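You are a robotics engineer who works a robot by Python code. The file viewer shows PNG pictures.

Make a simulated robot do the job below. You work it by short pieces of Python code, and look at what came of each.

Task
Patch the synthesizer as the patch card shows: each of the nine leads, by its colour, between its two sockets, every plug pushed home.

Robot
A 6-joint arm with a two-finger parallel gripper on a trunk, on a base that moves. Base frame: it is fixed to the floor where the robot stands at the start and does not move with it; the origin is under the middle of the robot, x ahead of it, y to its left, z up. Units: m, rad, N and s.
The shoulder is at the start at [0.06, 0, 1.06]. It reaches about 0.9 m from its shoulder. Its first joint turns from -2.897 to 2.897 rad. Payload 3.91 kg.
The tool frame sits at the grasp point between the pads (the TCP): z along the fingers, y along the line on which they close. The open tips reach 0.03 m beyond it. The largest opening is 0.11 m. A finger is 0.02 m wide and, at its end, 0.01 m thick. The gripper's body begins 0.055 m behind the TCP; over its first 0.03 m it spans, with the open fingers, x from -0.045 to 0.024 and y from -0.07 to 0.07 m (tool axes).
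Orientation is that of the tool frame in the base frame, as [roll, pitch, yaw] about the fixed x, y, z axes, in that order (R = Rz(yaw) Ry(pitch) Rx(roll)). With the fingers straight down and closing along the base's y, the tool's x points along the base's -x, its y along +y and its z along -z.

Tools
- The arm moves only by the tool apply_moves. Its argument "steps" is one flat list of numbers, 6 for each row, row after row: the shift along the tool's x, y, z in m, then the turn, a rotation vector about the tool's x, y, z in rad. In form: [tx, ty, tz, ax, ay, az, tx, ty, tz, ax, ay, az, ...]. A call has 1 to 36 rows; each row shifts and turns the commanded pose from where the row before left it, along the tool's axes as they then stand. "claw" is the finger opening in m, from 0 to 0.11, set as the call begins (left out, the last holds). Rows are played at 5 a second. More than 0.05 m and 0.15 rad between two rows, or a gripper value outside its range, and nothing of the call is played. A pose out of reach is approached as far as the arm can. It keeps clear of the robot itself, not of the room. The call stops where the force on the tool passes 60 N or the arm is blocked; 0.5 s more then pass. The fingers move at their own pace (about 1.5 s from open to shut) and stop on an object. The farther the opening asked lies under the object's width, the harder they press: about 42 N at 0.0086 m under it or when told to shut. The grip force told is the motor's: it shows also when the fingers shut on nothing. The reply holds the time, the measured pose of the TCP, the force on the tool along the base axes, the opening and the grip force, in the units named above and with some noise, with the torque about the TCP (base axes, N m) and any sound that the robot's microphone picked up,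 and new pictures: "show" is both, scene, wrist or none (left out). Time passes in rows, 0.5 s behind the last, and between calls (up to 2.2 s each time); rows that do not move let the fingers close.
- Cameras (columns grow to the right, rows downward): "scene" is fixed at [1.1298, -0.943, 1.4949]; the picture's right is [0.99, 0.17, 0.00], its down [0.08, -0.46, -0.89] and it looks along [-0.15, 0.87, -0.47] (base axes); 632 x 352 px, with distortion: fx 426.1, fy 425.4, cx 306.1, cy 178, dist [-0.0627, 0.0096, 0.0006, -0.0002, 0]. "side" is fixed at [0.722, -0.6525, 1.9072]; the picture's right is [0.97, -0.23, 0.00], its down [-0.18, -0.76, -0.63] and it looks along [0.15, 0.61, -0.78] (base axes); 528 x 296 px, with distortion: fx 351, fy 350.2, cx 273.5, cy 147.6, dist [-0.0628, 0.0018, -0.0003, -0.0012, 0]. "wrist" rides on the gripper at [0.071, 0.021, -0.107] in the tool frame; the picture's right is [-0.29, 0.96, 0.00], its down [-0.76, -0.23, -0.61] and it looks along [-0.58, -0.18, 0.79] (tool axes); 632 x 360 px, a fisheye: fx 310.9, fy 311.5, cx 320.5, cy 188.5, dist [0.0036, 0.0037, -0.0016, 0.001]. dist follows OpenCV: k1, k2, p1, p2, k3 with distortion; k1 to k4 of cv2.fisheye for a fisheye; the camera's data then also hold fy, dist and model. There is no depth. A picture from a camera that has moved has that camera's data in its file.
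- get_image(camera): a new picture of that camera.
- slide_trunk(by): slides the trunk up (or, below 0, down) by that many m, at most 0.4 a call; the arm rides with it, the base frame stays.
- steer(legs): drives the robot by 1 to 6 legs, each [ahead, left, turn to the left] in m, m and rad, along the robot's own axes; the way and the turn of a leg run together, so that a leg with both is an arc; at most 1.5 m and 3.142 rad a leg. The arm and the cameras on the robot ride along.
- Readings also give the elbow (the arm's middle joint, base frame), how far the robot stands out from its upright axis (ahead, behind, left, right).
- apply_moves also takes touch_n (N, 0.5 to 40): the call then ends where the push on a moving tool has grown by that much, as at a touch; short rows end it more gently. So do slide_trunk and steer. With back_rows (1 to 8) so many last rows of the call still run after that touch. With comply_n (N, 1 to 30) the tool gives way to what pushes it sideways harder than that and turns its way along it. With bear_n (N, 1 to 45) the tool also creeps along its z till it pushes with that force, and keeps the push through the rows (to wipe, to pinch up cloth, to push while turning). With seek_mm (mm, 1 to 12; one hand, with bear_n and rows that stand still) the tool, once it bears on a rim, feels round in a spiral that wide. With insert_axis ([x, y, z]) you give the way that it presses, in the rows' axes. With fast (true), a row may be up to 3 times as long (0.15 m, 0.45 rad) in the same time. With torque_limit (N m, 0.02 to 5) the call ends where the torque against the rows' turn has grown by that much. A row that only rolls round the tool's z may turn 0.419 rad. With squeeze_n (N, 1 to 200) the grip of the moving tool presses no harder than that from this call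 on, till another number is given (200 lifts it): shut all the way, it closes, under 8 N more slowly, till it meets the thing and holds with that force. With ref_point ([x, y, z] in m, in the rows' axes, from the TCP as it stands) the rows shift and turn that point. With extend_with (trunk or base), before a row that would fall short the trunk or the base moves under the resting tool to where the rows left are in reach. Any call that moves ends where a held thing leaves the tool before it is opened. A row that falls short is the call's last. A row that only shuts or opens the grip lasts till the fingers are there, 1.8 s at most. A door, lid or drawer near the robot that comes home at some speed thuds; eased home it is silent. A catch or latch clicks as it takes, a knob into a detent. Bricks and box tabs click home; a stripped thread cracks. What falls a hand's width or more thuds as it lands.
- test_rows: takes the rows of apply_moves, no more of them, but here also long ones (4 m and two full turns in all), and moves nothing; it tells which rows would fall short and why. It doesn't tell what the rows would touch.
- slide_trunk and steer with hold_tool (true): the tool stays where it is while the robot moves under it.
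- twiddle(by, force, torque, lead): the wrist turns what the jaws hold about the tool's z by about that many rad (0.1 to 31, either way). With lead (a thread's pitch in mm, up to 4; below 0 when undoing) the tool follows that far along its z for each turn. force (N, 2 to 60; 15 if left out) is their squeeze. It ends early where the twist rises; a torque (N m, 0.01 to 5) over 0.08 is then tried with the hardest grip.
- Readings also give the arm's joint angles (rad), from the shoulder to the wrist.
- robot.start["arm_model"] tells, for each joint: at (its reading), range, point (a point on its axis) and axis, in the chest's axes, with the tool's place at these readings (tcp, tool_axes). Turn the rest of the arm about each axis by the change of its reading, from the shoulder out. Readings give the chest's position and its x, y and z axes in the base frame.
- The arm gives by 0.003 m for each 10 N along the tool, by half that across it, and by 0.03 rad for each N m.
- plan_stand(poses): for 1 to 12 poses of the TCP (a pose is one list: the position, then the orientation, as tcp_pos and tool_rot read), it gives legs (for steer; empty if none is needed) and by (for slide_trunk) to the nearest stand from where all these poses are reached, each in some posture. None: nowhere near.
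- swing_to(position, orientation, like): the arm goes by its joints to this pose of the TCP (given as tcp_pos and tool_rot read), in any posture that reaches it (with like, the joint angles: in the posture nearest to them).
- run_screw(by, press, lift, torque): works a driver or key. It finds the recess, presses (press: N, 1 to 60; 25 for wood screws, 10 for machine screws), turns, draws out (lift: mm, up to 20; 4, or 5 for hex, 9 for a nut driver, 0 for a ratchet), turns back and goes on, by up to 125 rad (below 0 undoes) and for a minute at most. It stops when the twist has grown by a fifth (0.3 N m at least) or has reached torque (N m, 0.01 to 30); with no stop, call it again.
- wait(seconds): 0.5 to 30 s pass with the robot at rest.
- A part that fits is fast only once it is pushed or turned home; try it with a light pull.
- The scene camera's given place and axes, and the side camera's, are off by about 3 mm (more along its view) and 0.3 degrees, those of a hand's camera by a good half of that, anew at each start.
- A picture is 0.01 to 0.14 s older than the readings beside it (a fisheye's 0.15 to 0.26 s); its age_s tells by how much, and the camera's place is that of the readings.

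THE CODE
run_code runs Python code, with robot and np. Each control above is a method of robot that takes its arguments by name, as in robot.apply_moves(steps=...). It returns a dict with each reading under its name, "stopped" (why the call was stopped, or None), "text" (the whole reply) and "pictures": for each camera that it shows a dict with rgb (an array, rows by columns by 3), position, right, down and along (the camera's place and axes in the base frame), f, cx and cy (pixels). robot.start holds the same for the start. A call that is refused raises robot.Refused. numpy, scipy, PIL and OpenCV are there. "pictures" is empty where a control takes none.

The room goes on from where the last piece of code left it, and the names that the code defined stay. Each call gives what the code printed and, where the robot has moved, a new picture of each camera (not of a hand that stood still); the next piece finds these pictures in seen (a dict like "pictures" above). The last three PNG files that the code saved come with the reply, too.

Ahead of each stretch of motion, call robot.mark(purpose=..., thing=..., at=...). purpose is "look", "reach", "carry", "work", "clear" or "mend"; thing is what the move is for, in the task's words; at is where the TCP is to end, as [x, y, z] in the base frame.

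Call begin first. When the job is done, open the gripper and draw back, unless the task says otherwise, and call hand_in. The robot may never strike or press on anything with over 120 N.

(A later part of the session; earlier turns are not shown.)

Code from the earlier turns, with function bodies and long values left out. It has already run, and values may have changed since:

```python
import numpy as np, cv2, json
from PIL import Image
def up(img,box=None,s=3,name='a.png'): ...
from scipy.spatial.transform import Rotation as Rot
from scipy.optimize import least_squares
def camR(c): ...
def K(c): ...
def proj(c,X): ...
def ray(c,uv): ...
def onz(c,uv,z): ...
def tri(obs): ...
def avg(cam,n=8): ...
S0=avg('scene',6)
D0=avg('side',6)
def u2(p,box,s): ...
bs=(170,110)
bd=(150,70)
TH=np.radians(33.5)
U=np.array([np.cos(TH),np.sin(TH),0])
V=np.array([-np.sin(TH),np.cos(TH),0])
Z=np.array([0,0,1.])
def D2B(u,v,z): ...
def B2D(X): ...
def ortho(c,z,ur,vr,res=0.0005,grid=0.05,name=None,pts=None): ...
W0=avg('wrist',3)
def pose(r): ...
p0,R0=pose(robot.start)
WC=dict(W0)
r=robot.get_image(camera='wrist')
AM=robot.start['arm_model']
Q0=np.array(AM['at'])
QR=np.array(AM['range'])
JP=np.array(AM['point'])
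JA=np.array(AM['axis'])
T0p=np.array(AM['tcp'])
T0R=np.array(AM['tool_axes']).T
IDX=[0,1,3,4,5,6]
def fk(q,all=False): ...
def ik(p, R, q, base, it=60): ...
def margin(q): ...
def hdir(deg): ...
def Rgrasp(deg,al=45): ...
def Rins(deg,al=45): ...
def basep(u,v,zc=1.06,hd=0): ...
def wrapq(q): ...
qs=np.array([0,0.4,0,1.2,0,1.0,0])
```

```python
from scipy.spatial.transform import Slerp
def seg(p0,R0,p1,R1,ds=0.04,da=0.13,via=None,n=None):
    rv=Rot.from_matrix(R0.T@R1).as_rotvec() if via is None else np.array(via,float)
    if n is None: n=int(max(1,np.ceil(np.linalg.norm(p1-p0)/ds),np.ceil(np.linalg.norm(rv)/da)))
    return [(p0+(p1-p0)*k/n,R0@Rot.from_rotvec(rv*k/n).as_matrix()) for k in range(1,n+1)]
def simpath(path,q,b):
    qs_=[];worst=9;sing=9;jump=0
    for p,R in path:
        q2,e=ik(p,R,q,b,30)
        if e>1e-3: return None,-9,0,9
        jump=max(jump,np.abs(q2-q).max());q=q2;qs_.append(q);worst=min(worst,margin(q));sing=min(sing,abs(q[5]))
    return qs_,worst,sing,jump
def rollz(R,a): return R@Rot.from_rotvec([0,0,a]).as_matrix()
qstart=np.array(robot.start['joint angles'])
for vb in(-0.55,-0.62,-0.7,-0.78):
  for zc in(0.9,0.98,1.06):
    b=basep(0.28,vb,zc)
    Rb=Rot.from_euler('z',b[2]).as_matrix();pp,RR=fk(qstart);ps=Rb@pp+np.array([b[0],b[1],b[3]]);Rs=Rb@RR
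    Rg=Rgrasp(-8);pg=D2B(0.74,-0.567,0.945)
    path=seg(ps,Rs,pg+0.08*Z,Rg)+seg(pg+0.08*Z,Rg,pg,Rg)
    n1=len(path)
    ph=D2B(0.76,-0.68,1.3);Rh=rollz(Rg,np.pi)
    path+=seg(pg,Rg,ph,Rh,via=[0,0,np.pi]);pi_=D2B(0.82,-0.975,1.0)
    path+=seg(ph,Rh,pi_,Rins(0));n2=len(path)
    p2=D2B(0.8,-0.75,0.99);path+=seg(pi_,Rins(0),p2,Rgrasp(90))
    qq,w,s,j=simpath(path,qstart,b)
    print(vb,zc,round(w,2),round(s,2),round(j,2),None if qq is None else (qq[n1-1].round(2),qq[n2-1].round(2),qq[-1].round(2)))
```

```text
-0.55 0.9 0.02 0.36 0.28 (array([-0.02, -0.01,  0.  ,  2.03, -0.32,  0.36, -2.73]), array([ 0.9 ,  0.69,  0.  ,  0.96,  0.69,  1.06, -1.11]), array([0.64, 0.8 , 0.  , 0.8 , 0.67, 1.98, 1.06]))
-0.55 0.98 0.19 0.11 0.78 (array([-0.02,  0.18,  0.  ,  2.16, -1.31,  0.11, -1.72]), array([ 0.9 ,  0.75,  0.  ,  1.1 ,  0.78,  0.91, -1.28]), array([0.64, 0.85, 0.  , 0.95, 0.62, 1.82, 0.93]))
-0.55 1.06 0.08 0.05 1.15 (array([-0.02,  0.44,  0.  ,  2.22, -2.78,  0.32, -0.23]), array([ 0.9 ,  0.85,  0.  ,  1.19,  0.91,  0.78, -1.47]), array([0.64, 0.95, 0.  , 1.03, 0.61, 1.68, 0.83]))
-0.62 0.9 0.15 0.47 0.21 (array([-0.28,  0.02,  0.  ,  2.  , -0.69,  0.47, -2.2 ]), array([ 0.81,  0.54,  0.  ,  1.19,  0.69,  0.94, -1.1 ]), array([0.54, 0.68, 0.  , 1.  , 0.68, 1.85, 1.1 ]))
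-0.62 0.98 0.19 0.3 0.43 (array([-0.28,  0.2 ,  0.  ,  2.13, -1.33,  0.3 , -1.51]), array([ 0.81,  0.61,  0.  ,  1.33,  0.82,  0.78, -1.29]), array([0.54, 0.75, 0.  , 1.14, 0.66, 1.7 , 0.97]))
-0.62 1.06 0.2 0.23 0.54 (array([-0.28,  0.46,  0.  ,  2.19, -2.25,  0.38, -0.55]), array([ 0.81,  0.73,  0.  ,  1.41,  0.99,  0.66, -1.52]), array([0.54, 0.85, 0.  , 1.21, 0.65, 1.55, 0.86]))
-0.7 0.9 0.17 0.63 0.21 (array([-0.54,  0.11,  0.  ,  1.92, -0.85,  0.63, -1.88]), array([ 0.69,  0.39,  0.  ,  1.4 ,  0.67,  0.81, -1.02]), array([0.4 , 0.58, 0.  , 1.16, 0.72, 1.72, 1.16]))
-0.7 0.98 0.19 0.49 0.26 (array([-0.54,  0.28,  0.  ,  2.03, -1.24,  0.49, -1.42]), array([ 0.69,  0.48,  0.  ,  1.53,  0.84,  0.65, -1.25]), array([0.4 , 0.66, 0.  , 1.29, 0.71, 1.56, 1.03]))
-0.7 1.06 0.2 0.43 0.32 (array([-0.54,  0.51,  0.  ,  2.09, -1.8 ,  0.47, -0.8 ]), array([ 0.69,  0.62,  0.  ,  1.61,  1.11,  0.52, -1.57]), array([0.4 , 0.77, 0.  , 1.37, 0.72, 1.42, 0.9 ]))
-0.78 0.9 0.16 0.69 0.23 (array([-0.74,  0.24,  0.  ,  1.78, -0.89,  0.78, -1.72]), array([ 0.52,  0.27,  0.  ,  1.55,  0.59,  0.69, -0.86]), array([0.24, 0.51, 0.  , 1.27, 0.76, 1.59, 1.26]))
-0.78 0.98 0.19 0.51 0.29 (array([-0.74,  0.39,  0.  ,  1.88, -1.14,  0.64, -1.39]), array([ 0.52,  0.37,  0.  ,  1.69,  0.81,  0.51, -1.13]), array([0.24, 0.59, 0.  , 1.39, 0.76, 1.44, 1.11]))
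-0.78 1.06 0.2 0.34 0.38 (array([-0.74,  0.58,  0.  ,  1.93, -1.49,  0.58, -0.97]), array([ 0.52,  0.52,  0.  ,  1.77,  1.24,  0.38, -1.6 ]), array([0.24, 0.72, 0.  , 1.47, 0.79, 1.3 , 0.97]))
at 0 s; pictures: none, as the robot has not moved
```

```python
LAST=dict(robot.start)
def note(r,pr=True):
    global LAST
    LAST=r
    if pr:
        p,R=pose(r)
        print('t',r['time_s'],'tcpD',B2D(p),'F',r['contact_force'],'M',r['moment'],'w',r['width'],r['finger_force'],'q',r['joint angles'],'stop',r['stopped'])
        std=('time_s','tcp_pos','tool_rot','contact_force','moment','width','finger_force','joint angles','elbow','trunk travel','robot x','stands out','chest ')
        for l in r['text'].split('\n'):
            if not l.startswith(std): print('   |',l)
    return r
def curbase(r=None):
    r=r or LAST;x,y,h=r['robot x, y, heading'];return (x,y,h,r['chest position'][2])
def legto(b0,b1):
    th=b1[2]-b0[2];d=np.array([b1[0]-b0[0],b1[1]-b0[1]]);a=-(b0[2]+th/2);k=1 if abs(th)<1e-6 else (th/2)/np.sin(th/2)
    return [float(k*(np.cos(a)*d[0]-np.sin(a)*d[1])),float(k*(np.sin(a)*d[0]+np.cos(a)*d[1])),float(th)]
b1=basep(0.26,-0.1);b2=basep(0.28,-0.68)
legs=[legto((0,0,0),b1),legto(b1,b2)];print(legs)
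robot.mark(purpose='reach',thing='black lead, first plug',at=list(map(float,D2B(0.74,-0.567,0.945))))
r=note(robot.steer(legs=legs));print(r['text'])
b=curbase();print(B2D([b[0],b[1],0]),np.degrees(b[2]))
```

```text
[[0.2817848173637714, -0.021125738919057113, 0.5846852994181004], [0.020000000000000018, -0.5800000000000001, 0.0]]
t 5.0 tcpD [ 0.6329 -0.5094  1.2701] F [0.3, -0.3, -0.5] M [0.03, 0.03, 0.04] w 0.1098 0.0 q [-0.543, 0.113, 0.0, 1.22, 0.0, 1.81, 0.543] stop None
time_s: 5.0
tcp_pos: [0.8089, -0.0755, 1.2701]
tool_rot: [-3.141, -0.001, -2.563]
contact_force: [0.3, -0.3, -0.5]
moment: [0.03, 0.03, 0.04]
width: 0.1098
finger_force: 0.0
joint angles: [-0.543, 0.113, 0.0, 1.22, 0.0, 1.81, 0.543]
elbow: [0.6644, -0.3804, 1.4247]
trunk travel left (down, up): [-0.5, 0.09]
robot x, y, heading: [0.6142, -0.4196, 0.58]
stands out: [0.408, 0.296, 0.296, 0.296]
chest position: [0.6093, -0.4185, 1.0594]
chest axes: [[0.8369, 0.5473, -0.0002], [-0.5473, 0.8369, -0.0009], [-0.0003, 0.0009, 1.0]]
[ 0.2806 -0.6889  0.    ] 33.231552117587746
at 5 s; pictures: scene, wrist, side
```

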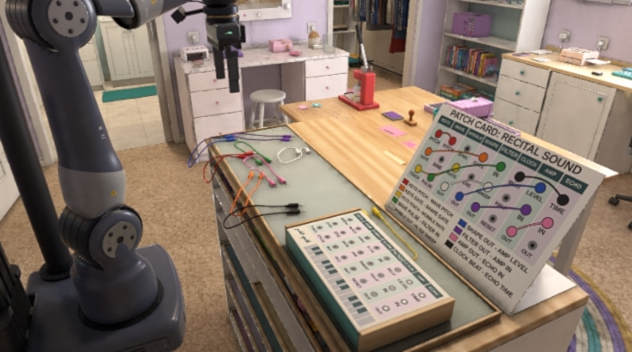

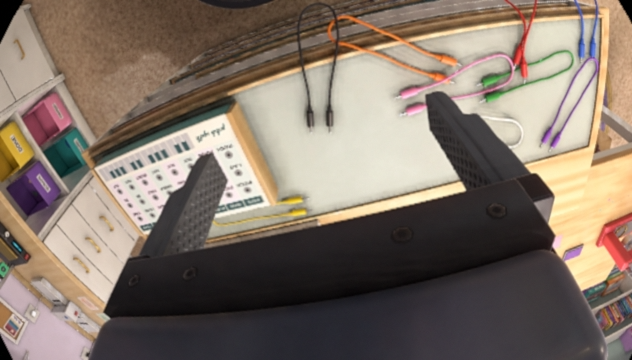

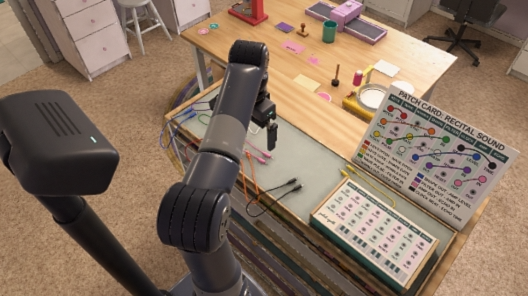

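```python
W1=avg('wrist',4);S1=avg('scene',4);D1=avg('side',4)
up(W1['rgb'],(270,0,632,170),4,'a.png')
ortho(W1,0.922,(0.55,1.0),(-0.75,0.05),0.0006,name='b.png')
up(W1['rgb'],(80,80,330,250),5,'c.png')
```

```text
at 5 s; pictures: a.png, b.png, c.png
```

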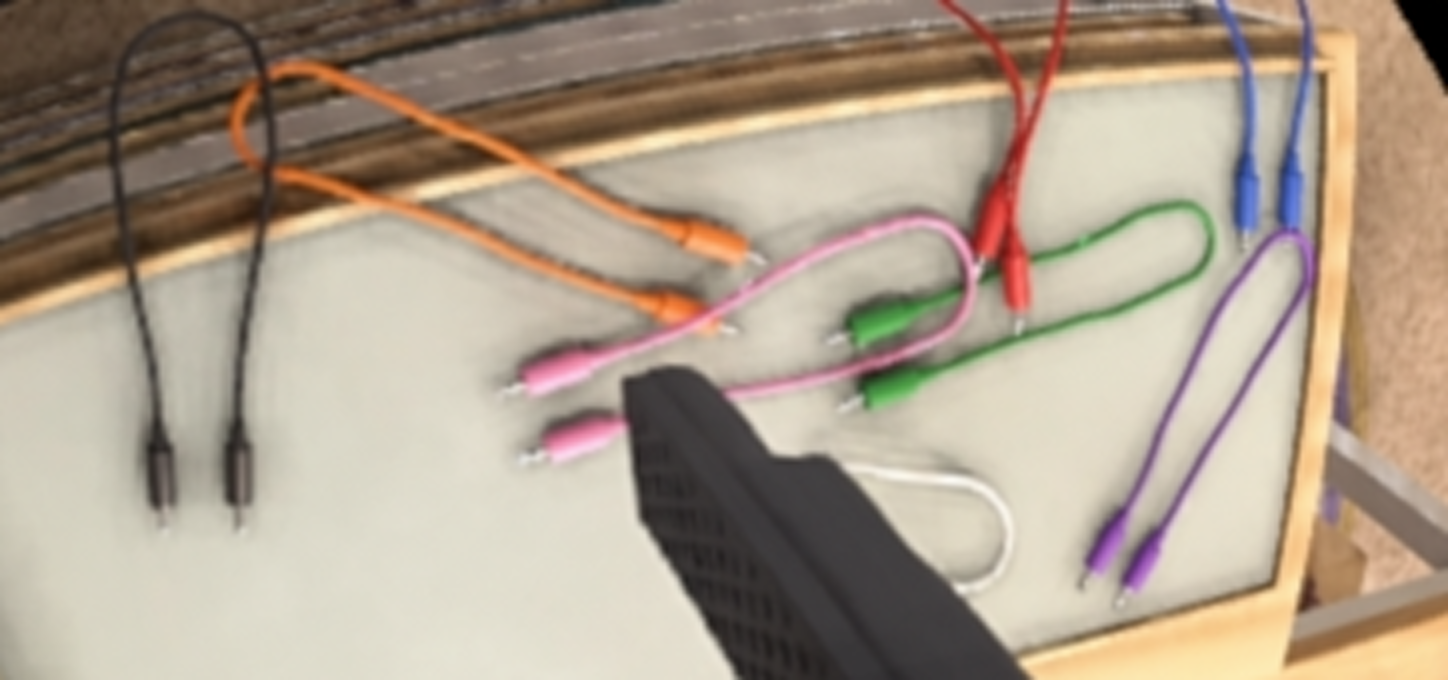

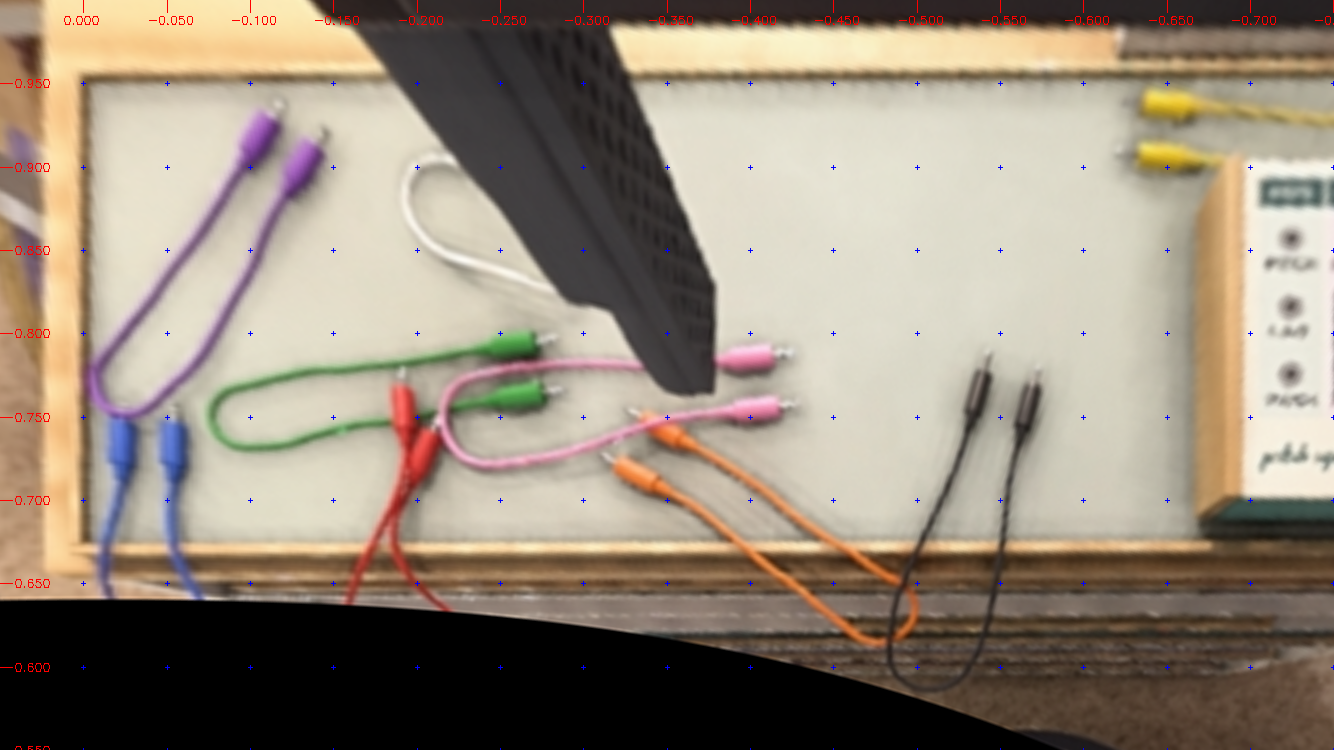

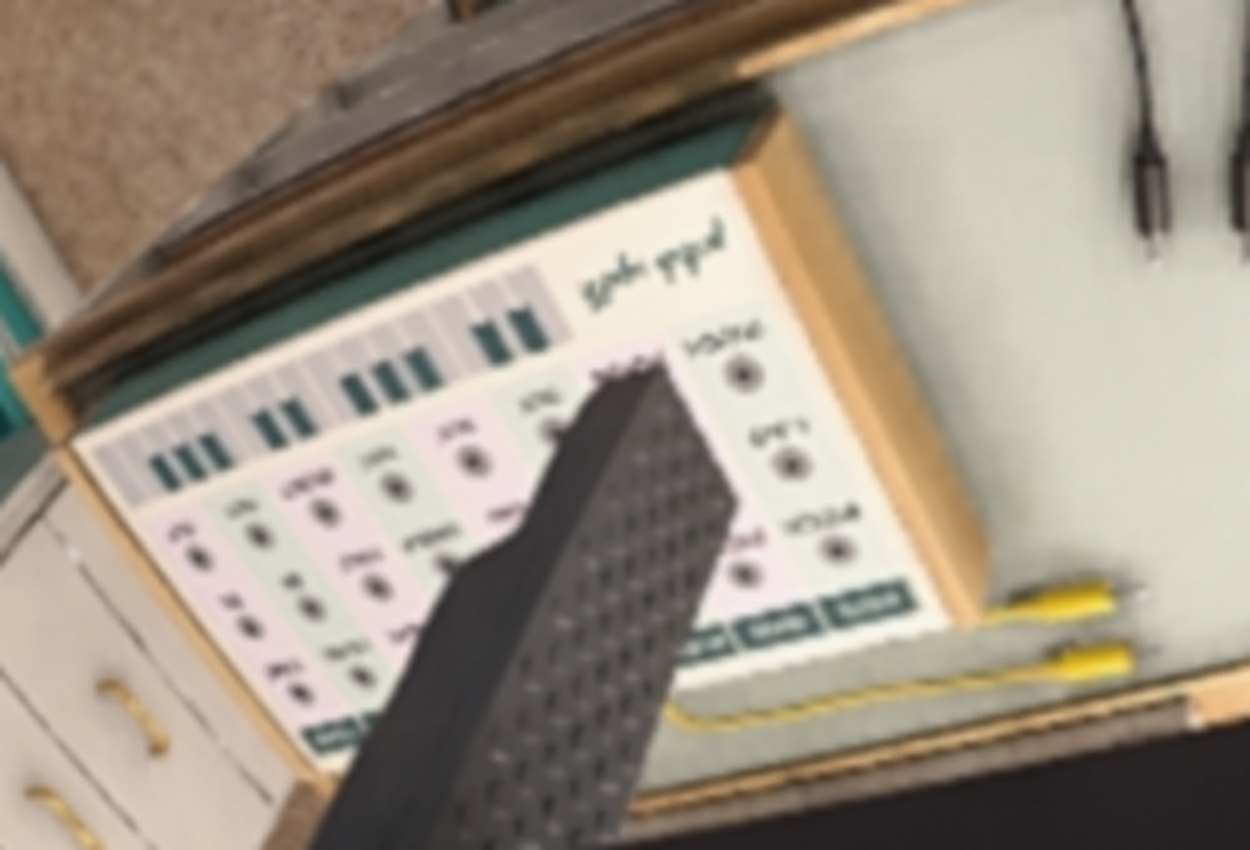

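```python
CUR=None
def rows_of(path,start):
    p,R=start;out=[]
    for p1,R1 in path:
        out.append(np.r_[R.T@(p1-p),Rot.from_matrix(R.T@R1).as_rotvec()]);p,R=p1,R1
    return np.array(out)
def resample(path,start,ds=0.04,da=0.13,ease=True):
    # path: dense list of poses -> rows with soft start and end
    P=[start]+list(path)
    c=[0.]
    for (p0,R0),(p1,R1) in zip(P,P[1:]):
        c.append(c[-1]+max(np.linalg.norm(p1-p0)/ds,Rot.from_matrix(R0.T@R1).magnitude()/da,1e-9))
    c=np.array(c);L=c[-1];n=int(np.ceil(L))
    if ease and L>2:
        n=int(np.ceil(L+1.2));w=np.ones(n);w[0]=w[-1]=0.4
    else: w=np.ones(max(n,1))
    s=np.cumsum(w)/w.sum()*L;s[-1]=L
    sl=Slerp(c,Rot.from_matrix([R for _,R in P]));pp=np.array([p for p,_ in P])
    return [(np.array([np.interp(t,c,pp[:,k]) for k in range(3)]),sl(min(t,L)).as_matrix()) for t in s]
def curve(start,wps,R1=None,via=None,rot_span=(0,1),N=60,Rs=None):
    # Bezier through control points wps (last is the goal), turning on the way
    from scipy.special import comb
    cp=np.array([start[0]]+list(wps));m=len(cp)-1;t=np.linspace(0,1,N+1)
    Bz=sum(comb(m,k)*(t**k*(1-t)**(m-k))[:,None]*cp[k] for k in range(m+1))
    s=np.r_[0,np.cumsum(np.linalg.norm(np.diff(Bz,axis=0),axis=1))];s=s/s[-1] if s[-1]>1e-6 else t
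    f=np.clip((s-rot_span[0])/(rot_span[1]-rot_span[0]),0,1);R0=start[1]
    if Rs is not None: return [(Bz[k],Rs(f[k])) for k in range(1,N+1)]
    rv=np.zeros(3) if (R1 is None and via is None) else (Rot.from_matrix(R0.T@R1).as_rotvec() if via is None else np.array(via,float))
    return [(Bz[k],R0@Rot.from_rotvec(rv*f[k]).as_matrix()) for k in range(1,N+1)]
def check(path,b=None,q=None):
    qq,w,s,j=simpath(path,np.array(LAST['joint angles']) if q is None else q,b or curbase())
    print('sim n',len(path),'margin',round(w,2),'minq6',round(s,2),'jump',round(j,2),None if qq is None else qq[-1].round(2));return qq,w,s,j
def go(path,claw=None,ds=0.04,da=0.13,still=0,raw=False,force=False,pr=True,**kw):
    global CUR
    pa=path if raw else resample(path,CUR,ds,da)
    qq,w,s,j=check(pa)
    if not force: assert qq is not None and w>0.02 and j<0.8,'path not good'
    pa=pa+[pa[-1]]*still
    while pa:
        ch,pa=pa[:36],pa[36:]
        a=dict(steps=[float(x) for x in rows_of(ch,CUR).ravel()],**kw)
        if claw is not None:a['claw']=float(claw)
        r=note(robot.apply_moves(**a),pr);p,R=pose(r)
        print('   err mm',(B2D(p-ch[-1][0])*1000).round(1),'deg',np.degrees(Rot.from_matrix(R@ch[-1][1].T).as_rotvec()).round(2))
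        if r['stopped'] or np.linalg.norm(p-ch[-1][0])>0.004 or 'bear_n' in kw:
            CUR=(p,R)
            if r['stopped']:break
        else: CUR=ch[-1]
    return r
def sync():
    global CUR
    CUR=pose(LAST)
G=np.array([-0.0061,0,0.0261])
note(robot.slide_trunk(by=-0.08));sync()
Rg=Rgrasp(-11);gp=D2B(0.752,-0.566,0.922)
hov=gp+0.075*Z-Rg@G
path=curve(CUR,[hov+0.08*Z,hov],Rg,rot_span=(0,0.9))
r=go(path,claw=0.022,still=1)
```

```text
t 6.5 tcpD [ 0.6325 -0.5103  1.1905] F [0.2, -0.3, -0.2] M [0.0, -0.01, 0.0] w 0.1098 0.0 q [-0.541, 0.113, 0.0, 1.223, 0.0, 1.806, 0.541] stop None
sim n 25 margin 0.18 minq6 0.66 jump 0.12 [-0.55  0.12  0.    1.93 -0.89  0.66 -1.8 ]
t 12.0 tcpD [ 0.7393 -0.5621  1.0195] F [0.1, 0.6, -0.4] M [0.02, 0.0, 0.0] w 0.0221 0.0 q [-0.532, 0.127, 0.0, 1.923, -0.887, 0.642, -1.813] stop None
   | joints allow a turn about the tool's z of: [4.712, -1.047]
   err mm [ 1.1  1.2 -0.3] deg [ 0.07 -0.01  0.02]
at 12 s; pictures: scene, wrist, side
```

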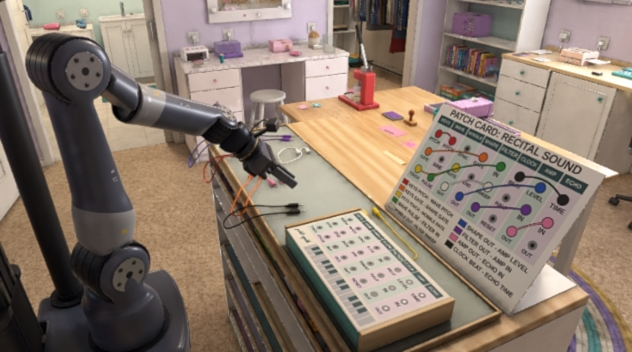

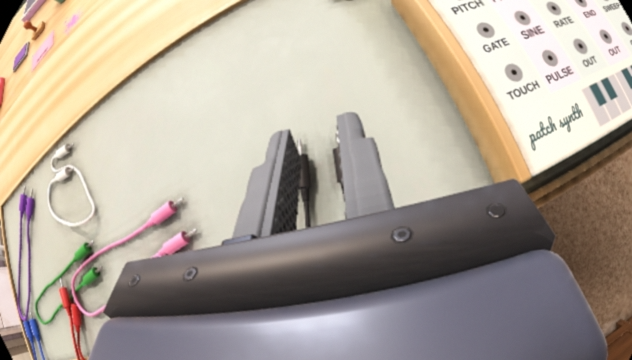

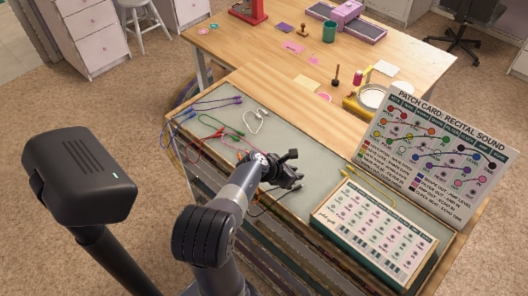

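```python
W2=avg('wrist',4)
up(W2['rgb'],(250,100,400,235),8,'a.png')
ortho(W2,0.922,(0.70,0.82),(-0.62,-0.49),0.00015,grid=0.01,name='b.png')
up(W2['rgb'],(420,0,632,200),5,'c.png')
print(W2['position'],CUR[0]+CUR[1]@np.array([0.071,0.021,-0.107]))
```

```text
[ 0.9115 -0.091   1.1457] [ 0.9109 -0.0915  1.1456]
at 12 s; pictures: a.png, b.png, c.png
```

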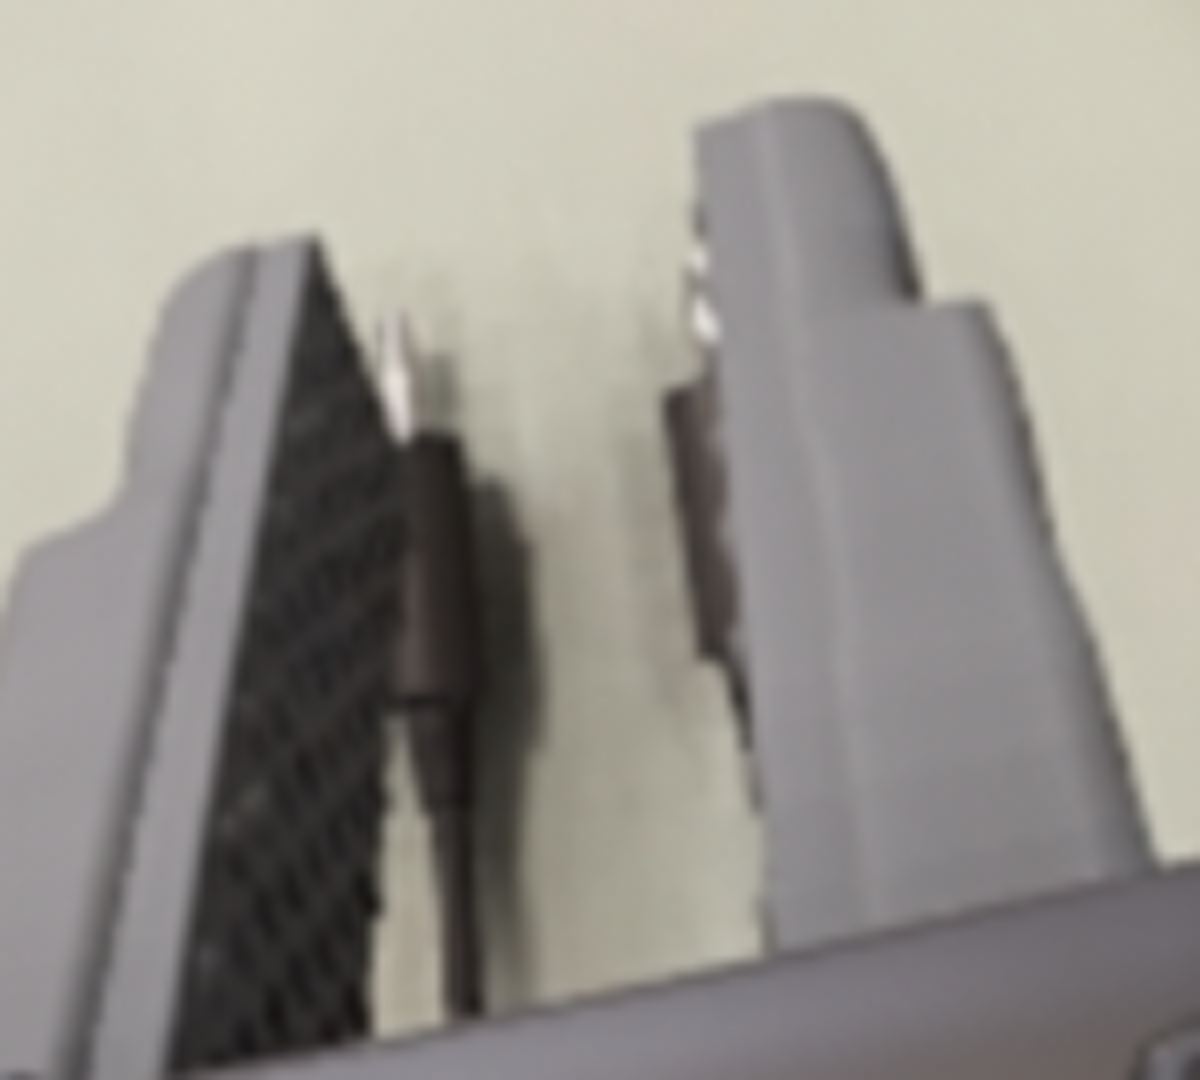

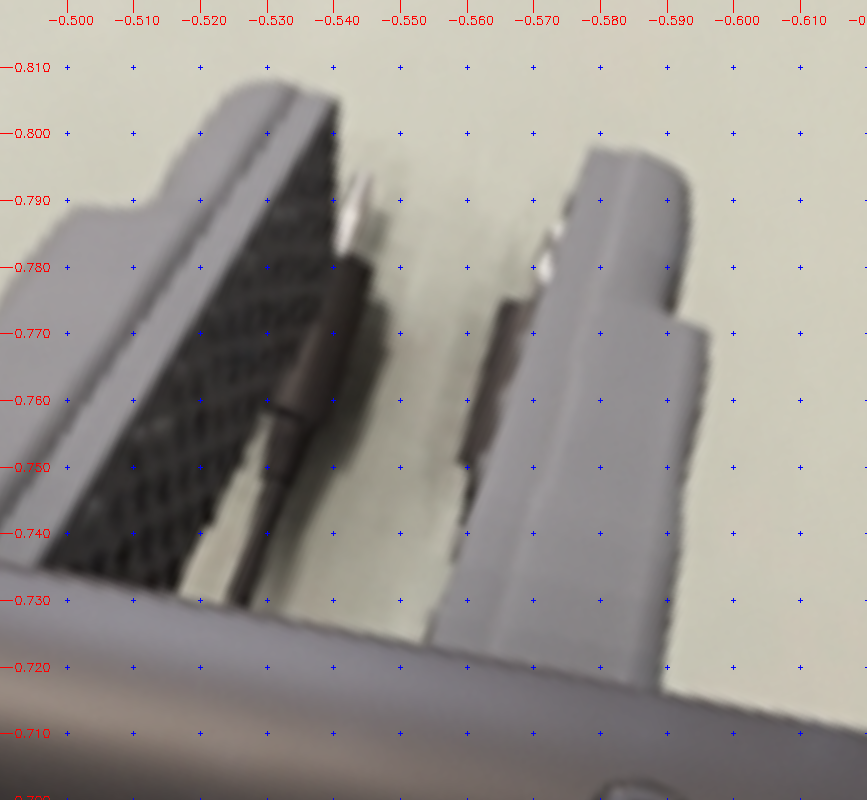

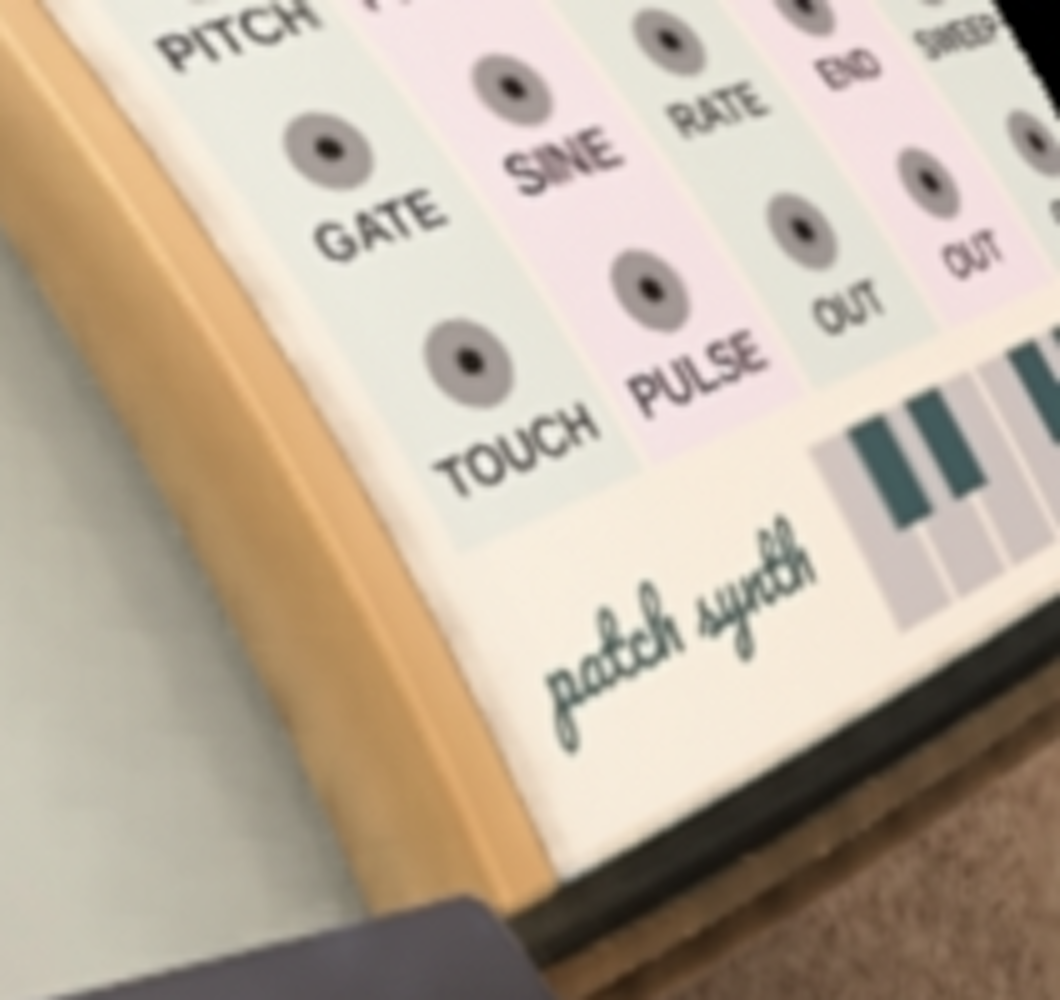

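```python
WN=dict(WC);WN['position']=np.array([0.071,0.021,-0.107])
def toolpose_from_cam(c):
    R=camR(c)@camR(WN).T;return c['position']-R@WN['position'],R
def blob(c,uv,rad=2.5,dark=True):
    g=c['rgb'].astype(float).mean(2);uv=np.array(uv,float)
    for _ in range(5):
        x0,y0=int(round(uv[0])),int(round(uv[1]));k=int(np.ceil(rad))+1
        if x0-k<0 or y0-k<0 or x0+k>=g.shape[1] or y0+k>=g.shape[0]: return None
        yy,xx=np.mgrid[y0-k:y0+k+1,x0-k:x0+k+1];w=g[y0-k:y0+k+1,x0-k:x0+k+1]
        m=np.clip(rad+0.5-np.hypot(xx-uv[0],yy-uv[1]),0,1)
        hi=np.percentile(w[m>0.3],75);ww=np.clip(hi-w,0,None)*m
        if ww.sum()<1e-6:return None
        uv=np.array([(ww*xx).sum(),(ww*yy).sum()])/ww.sum()
    return uv
OBS=[] # (cam dict, kind, [(c,r,uv)])
b2=(420,0)
o=[((0,1),(328,149)),((1,1),(512,88)),((2,1),(668,40)),((0,2),(469,361)),((1,2),(650,289)),((2,2),(801,229)),((3,2),(929,181))]
OBS.append((W2,'w',[(k[0],k[1],blob(W2,u2(p,b2,5),3.5)) for k,p in o]))
o=[((0,2),(743,372)),((0,1),(791,463)),((0,0),(837,549)),((1,0),(743,574)),((3,2),(473,460)),((4,2),(396,486)),((5,2),(324,511)),((6,2),(258,535)),((7,2),(198,556)),((5,1),(376,587)),((6,1),(310,607)),((7,1),(250,627)),((6,0),(361,676)),((7,0),(299,692))]
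OBS.append((W1,'w',[(k[0],k[1],blob(W1,u2(p,(80,80),5),2.5)) for k,p in o]))
def sockD(g,c,r):
    a=g[3];du=-r*g[4];dv=-c*g[4]
    return np.array([g[0]+np.cos(a)*du-np.sin(a)*dv,g[1]+np.sin(a)*du+np.cos(a)*dv,g[2]])
for cam,g,kind in((S0,[0.844,-0.705,0.96,-0.008,0.0382],'s'),(D0,[0.8345,-0.7085,0.96,0,0.0379],'d')):
    L=[]
    for c in range(8):
        for r_ in range(3):
            if (kind=='s' and c>4) or (kind=='d' and c<2):continue
            L.append((c,r_,blob(cam,proj(cam,D2B(*sockD(g,c,r_)))[0],2.0)))
    OBS.append((cam,kind,L))
FING=[((0.01,-0.0549,0.03),u2((425,307),(0,0),2)),((-0.01,-0.0549,0.03),u2((457,360),(0,0),2)),((0.01,0.0549,0.03),u2((850,190),(0,0),2)),((-0.01,0.0549,0.03),u2((857,250),(0,0),2)),((0.01,-0.01105,0.03),u2((316,234),(250,100),8)),((0.01,0.01105,0.03),u2((695,128),(250,100),8))]
def setcam(c,pos,R):
    c=dict(c);c['position']=pos;c['right'],c['down'],c['along']=R.T;return c
def wcam_tool(x): return setcam(WN,WN['position']+x[:3],Rot.from_rotvec(x[3:6]).as_matrix()@camR(WN))
def wcam(c,x,n=np.zeros(6)):
    p,R=toolpose_from_cam(c);p=p+n[:3];R=Rot.from_rotvec(n[3:]).as_matrix()@R;w=wcam_tool(x)
    return setcam(c,p+R@w['position'],R@camR(w))
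def fcam(c,x): return setcam(c,c['position']+x[:3],Rot.from_rotvec(x[3:6]).as_matrix()@camR(c))
def bundle():
    nw=sum(k=='w' for _,k,_ in OBS)
    def res(x):
        g=x[:5];xw=x[5:11];xs=x[11:17];xd=x[17:23];fo=x[23:25];out=[];i=25
        for c,k,L in OBS:
            if k=='w':
                cc=wcam(c,xw,x[i:i+6]);out+=[x[i:i+3]/0.0006,x[i+3:i+6]/0.001];i+=6
            else: cc=fcam(c,xs if k=='s' else xd)
            out.append(((proj(cc,[D2B(*sockD(g,a,b_)) for a,b_,_ in L])-np.array([uv for _,_,uv in L]))/0.25).ravel())
        out.append(((proj(wcam_tool(xw),[np.array(p)+[fo[0],0,fo[1]] for p,_ in FING])-np.array([uv for _,uv in FING]))/0.7).ravel())
        out+=[xw[:3]/0.0016,xw[3:]/0.003,xs[:3]/0.003,xs[3:]/0.005,xd[:3]/0.003,xd[3:]/0.005,fo/np.array([0.0003,0.001])]
        return np.concatenate(out)
    x0=np.r_[0.838,-0.708,0.96,0,0.038,np.zeros(20+6*nw)]
    s=least_squares(res,x0,x_scale=0.001,loss='soft_l1',f_scale=2);sd=np.sqrt(np.diag(np.linalg.inv(s.jac.T@s.jac)))
    print('grid',s.x[:5].round(5),sd[:5].round(5));print('wrist',s.x[5:11],sd[5:11]);print('scene',s.x[11:17],'side',s.x[17:23],'finger',s.x[23:25],'rms',np.sqrt(np.mean(s.fun**2)))
    print(s.x[25:].reshape(-1,6))
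    return s.x
XB=bundle();GRID=XB[:5];XW=XB[5:11];XS=XB[11:17];XD=XB[17:23]
print(proj(wcam_tool(XW),[p for p,_ in FING])-np.array([uv for _,uv in FING]))
```

```text
grid [ 0.8399 -0.7083  0.9516 -0.0049  0.0382] [0.0009 0.0008 0.0014 0.0023 0.0001]
wrist [-0.0012  0.0009  0.0012 -0.0001 -0.002  -0.001 ] [0.0005 0.0003 0.001  0.0014 0.002  0.002 ]
scene [-0.0005 -0.001  -0.0023 -0.007   0.0024 -0.0004] side [ 0.0002 -0.0002 -0.0003  0.0002  0.0004 -0.0023] finger [ 0.     -0.0008] rms 0.8063625981183865
[[-0.0001  0.0003 -0.     -0.0002 -0.0001  0.0005]
 [ 0.0001 -0.0002  0.0001  0.     -0.0001 -0.0004]]
[[ 0.6768 -2.1453]
 [ 0.9012  0.802 ]
 [-1.1592 -1.3717]
 [ 0.2905  4.8375]
 [ 1.5464 -1.6329]
 [-1.8504 -0.5487]]
at 12 s; pictures: none, as the robot has not moved
```

```python
def fix(c):
    if c['model']=='fisheye': return wcam(c,XW)
    return fcam(c,XS if c['rgb'].shape[1]==632 else XD)
w1,w2,s0,d0=fix(W1),fix(W2),fix(S0),fix(D0)
bw1=(270,0);bw2=(250,100)
for n,obs in {'blkL rear':[(w1,u2((238,447),bw1,4)),(w2,u2((432,703),bw2,8)),(s0,u2((474,383),bs,4))],
 'blkL front':[(w1,u2((239,503),bw1,4)),(w2,u2((405,437),bw2,8)),(s0,u2((514,381),bs,4)),(d0,u2((584,436),bd,4))],
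 'blkR front':[(w1,u2((163,504),bw1,4)),(s0,u2((519,405),bs,4)),(d0,u2((605,464),bd,4))],
 'pink far':[(w1,u2((581,437),bw1,4)),(s0,u2((447,281),bs,4)),(d0,u2((470,341),bd,4)),(w2,(162.5,212.5))],
 'pur':[(w1,u2((1141,566),bw1,4)),(s0,u2((467,107),bs,4)),(d0,u2((347,109),bd,4))]}.items():
    X,e=tri(obs);print(n,B2D(X),e)
a=ortho(w2,0.914,(0.72,0.81),(-0.60,-0.51),0.00015,grid=0.01);b=ortho(w1,0.914,(0.72,0.81),(-0.60,-0.51),0.00015,grid=0.01)
Image.fromarray(np.hstack([a,b])).save('a.png')
```

```text
blkL rear [ 0.7588 -0.5332  0.9111] [array([ 0.04, -0.27]), array([ 0.19, -0.24]), array([ 0.08, -0.09])]
blkL front [ 0.7843 -0.5403  0.9103] [array([-0.01,  0.19]), array([-0.07,  0.36]), array([ 0.25, -0.14]), array([-0.15,  0.19])]
blkR front [ 0.7748 -0.5709  0.9114] [array([-0.41,  0.12]), array([0.26, 0.11]), array([-0.34, -0.12])]
pink far [ 0.7934 -0.3963  0.9105] [array([-0.47,  0.52]), array([0.26, 0.15]), array([-0.35, -0.23]), array([0.4 , 0.91])]
pur [ 0.9289 -0.0935  0.9092] [array([ 0.23, -0.45]), array([ 0.15, -0.15]), array([0.16, 0.09])]
at 12 s; pictures: a.png
```

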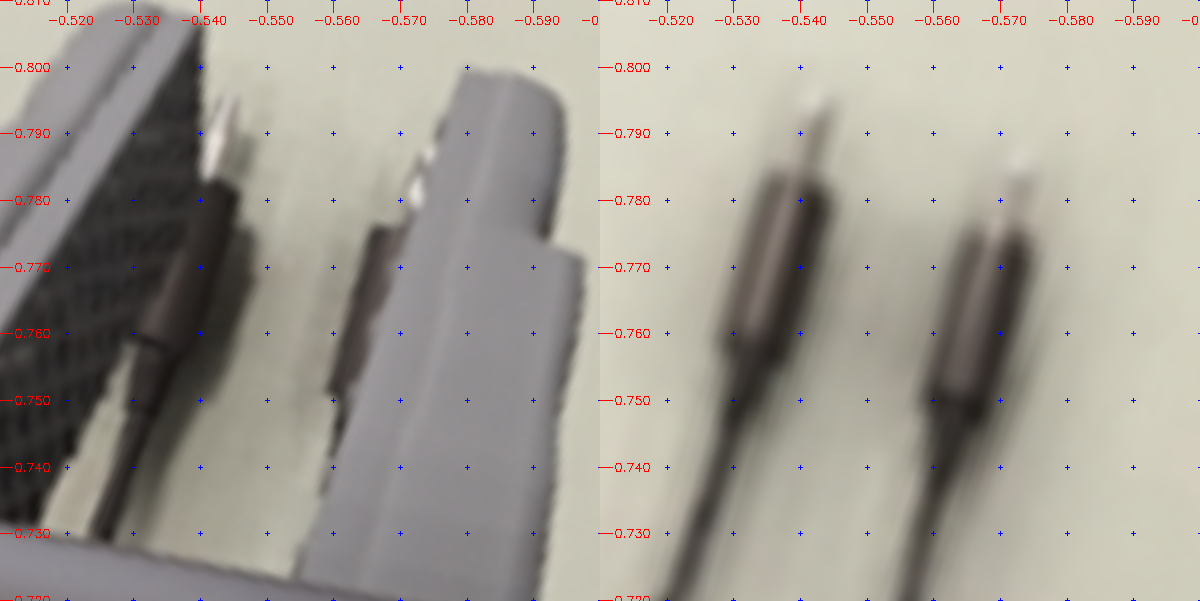

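```python
CT=np.array([-0.01,0,0.0295])  # lowest fingertip corner in the tilted grasp
Rg=Rgrasp(-14);tgt=D2B(0.7561,-0.5659,0.909)-Rg@CT
r=go(curve(CUR,[tgt+0.03*Z,tgt],Rg,rot_span=(0,0.6)),ds=0.02)
path=[(CUR[0]-Z*0.0007*k,CUR[1]) for k in range(1,11)]
r=go(path,raw=True,touch_n=2.0)
p,R=pose(r);print('corner',B2D(p+R@CT))
W3=avg('wrist',3);up(W3['rgb'],(250,100,400,235),8,'a.png');p,R=toolpose_from_cam(W3);print(B2D(p+R@CT))
```

```text
sim n 6 margin 0.64 minq6 0.56 jump 0.1 [-0.56  0.32  0.    2.02 -1.25  0.56 -1.31]
t 13.7 tcpD [ 0.7436 -0.5602  0.9362] F [1.1, 0.9, 1.0] M [0.03, -0.04, 0.01] w 0.0221 0.0 q [-0.548, 0.33, 0.0, 2.009, -1.262, 0.553, -1.314] stop None
   | joints allow a turn about the tool's z of: [4.363, -1.571]
   err mm [ 0.9  2.4 -0.7] deg [ 0.09 -0.19  0.18]
sim n 10 margin 0.63 minq6 0.56 jump 0.01 [-0.56  0.34  0.    2.02 -1.29  0.56 -1.27]
t 14.8 tcpD [ 0.7436 -0.5603  0.9362] F [-0.4, 0.0, 1.6] M [0.06, -0.02, 0.0] w 0.0221 1.0 q [-0.548, 0.33, 0.0, 2.009, -1.26, 0.553, -1.316] stop stopped in row 3: the force on the tool changed by as much as was asked; the commanded pose now lies on the row's line, as far along as the tool got
   | joints allow a turn about the tool's z of: [4.189, -1.571]
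   | stopped in row 3: the force on the tool changed by as much as was asked; the commanded pose now lies on the row's line, as far along as the tool got
   err mm [0.9 2.3 6.3] deg [ 0.09 -0.19  0.18]
corner [ 0.7571 -0.5636  0.9083]
[ 0.7565 -0.5642  0.9085]
at 15 s; pictures: scene, wrist, side, a.png
```

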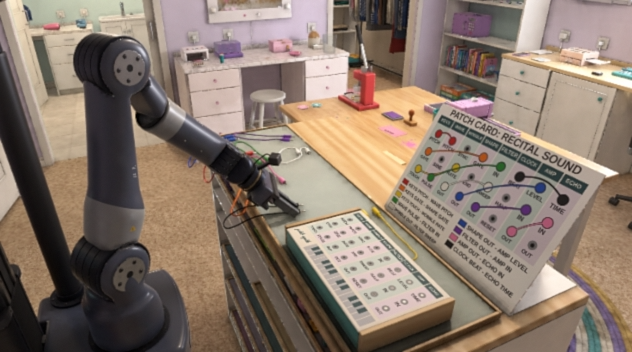

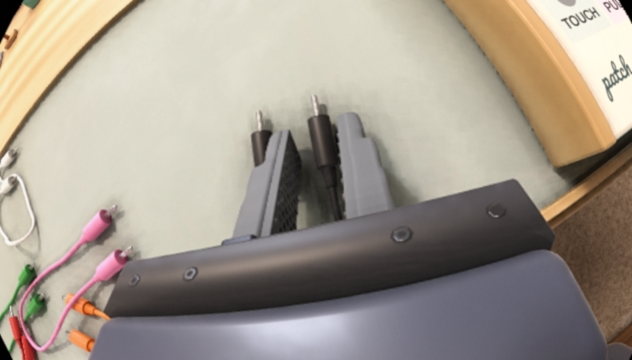

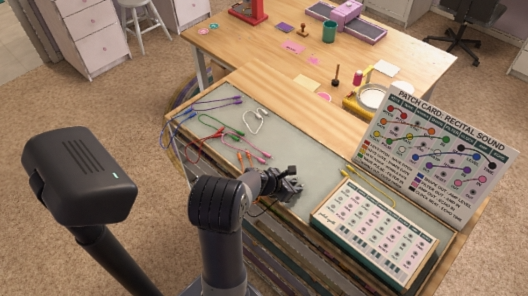

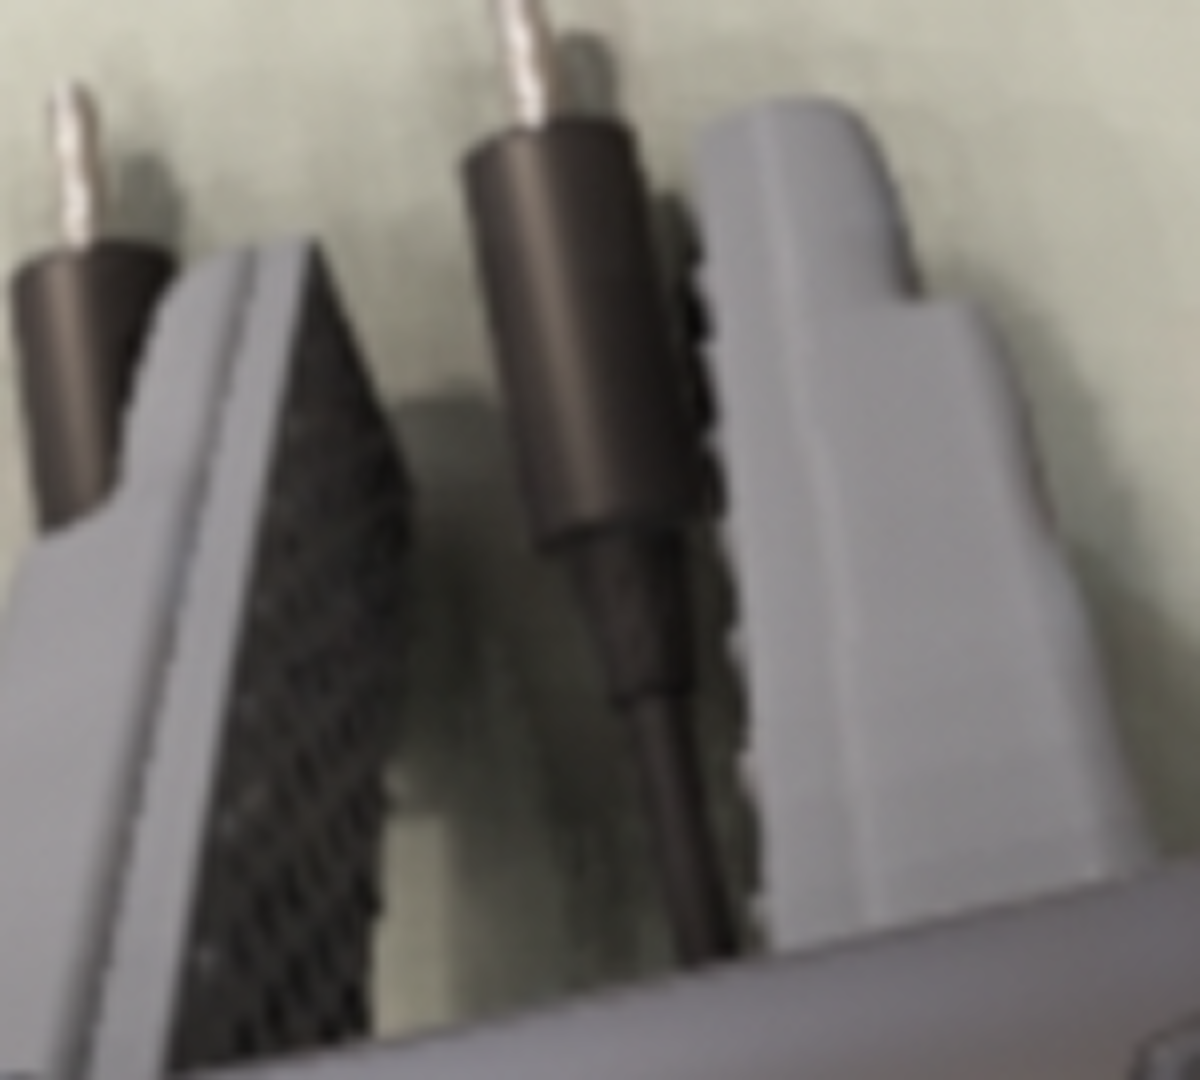

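```python
w3=fix(W3)
ims=[ortho(w,0.914,(0.73,0.80),(-0.585,-0.525),0.0001,grid=0.01) for w in(w3,w2)]
Image.fromarray(np.hstack(ims)).save('a.png')
up(W3['rgb'],(230,80,380,215),8,'b.png')
for n,obs in {'R front left corner':[(w3,u2((463,160),bw2,8)),(w2,u2((663,396),bw2,8))],'R rear left corner':[(w3,u2((538,550),bw2,8)),(w2,u2((699,660),bw2,8))],'L tip':[(w3,u2((72,82),bw2,8)),(w2,u2((395,310),bw2,8))]}.items():
    X,e=tri(obs);print(n,B2D(X),e)
```

```text
R front left corner [ 0.7758 -0.5656  0.9145] [array([ 0.38, -0.24]), array([-0.26,  0.14])]
R rear left corner [ 0.7513 -0.5586  0.913 ] [array([ 0.16, -0.17]), array([-0.11,  0.1 ])]
L tip [ 0.7962 -0.5444  0.9126] [array([ 0.59, -0.62]), array([-0.42,  0.4 ])]
at 15 s; pictures: a.png, b.png
```

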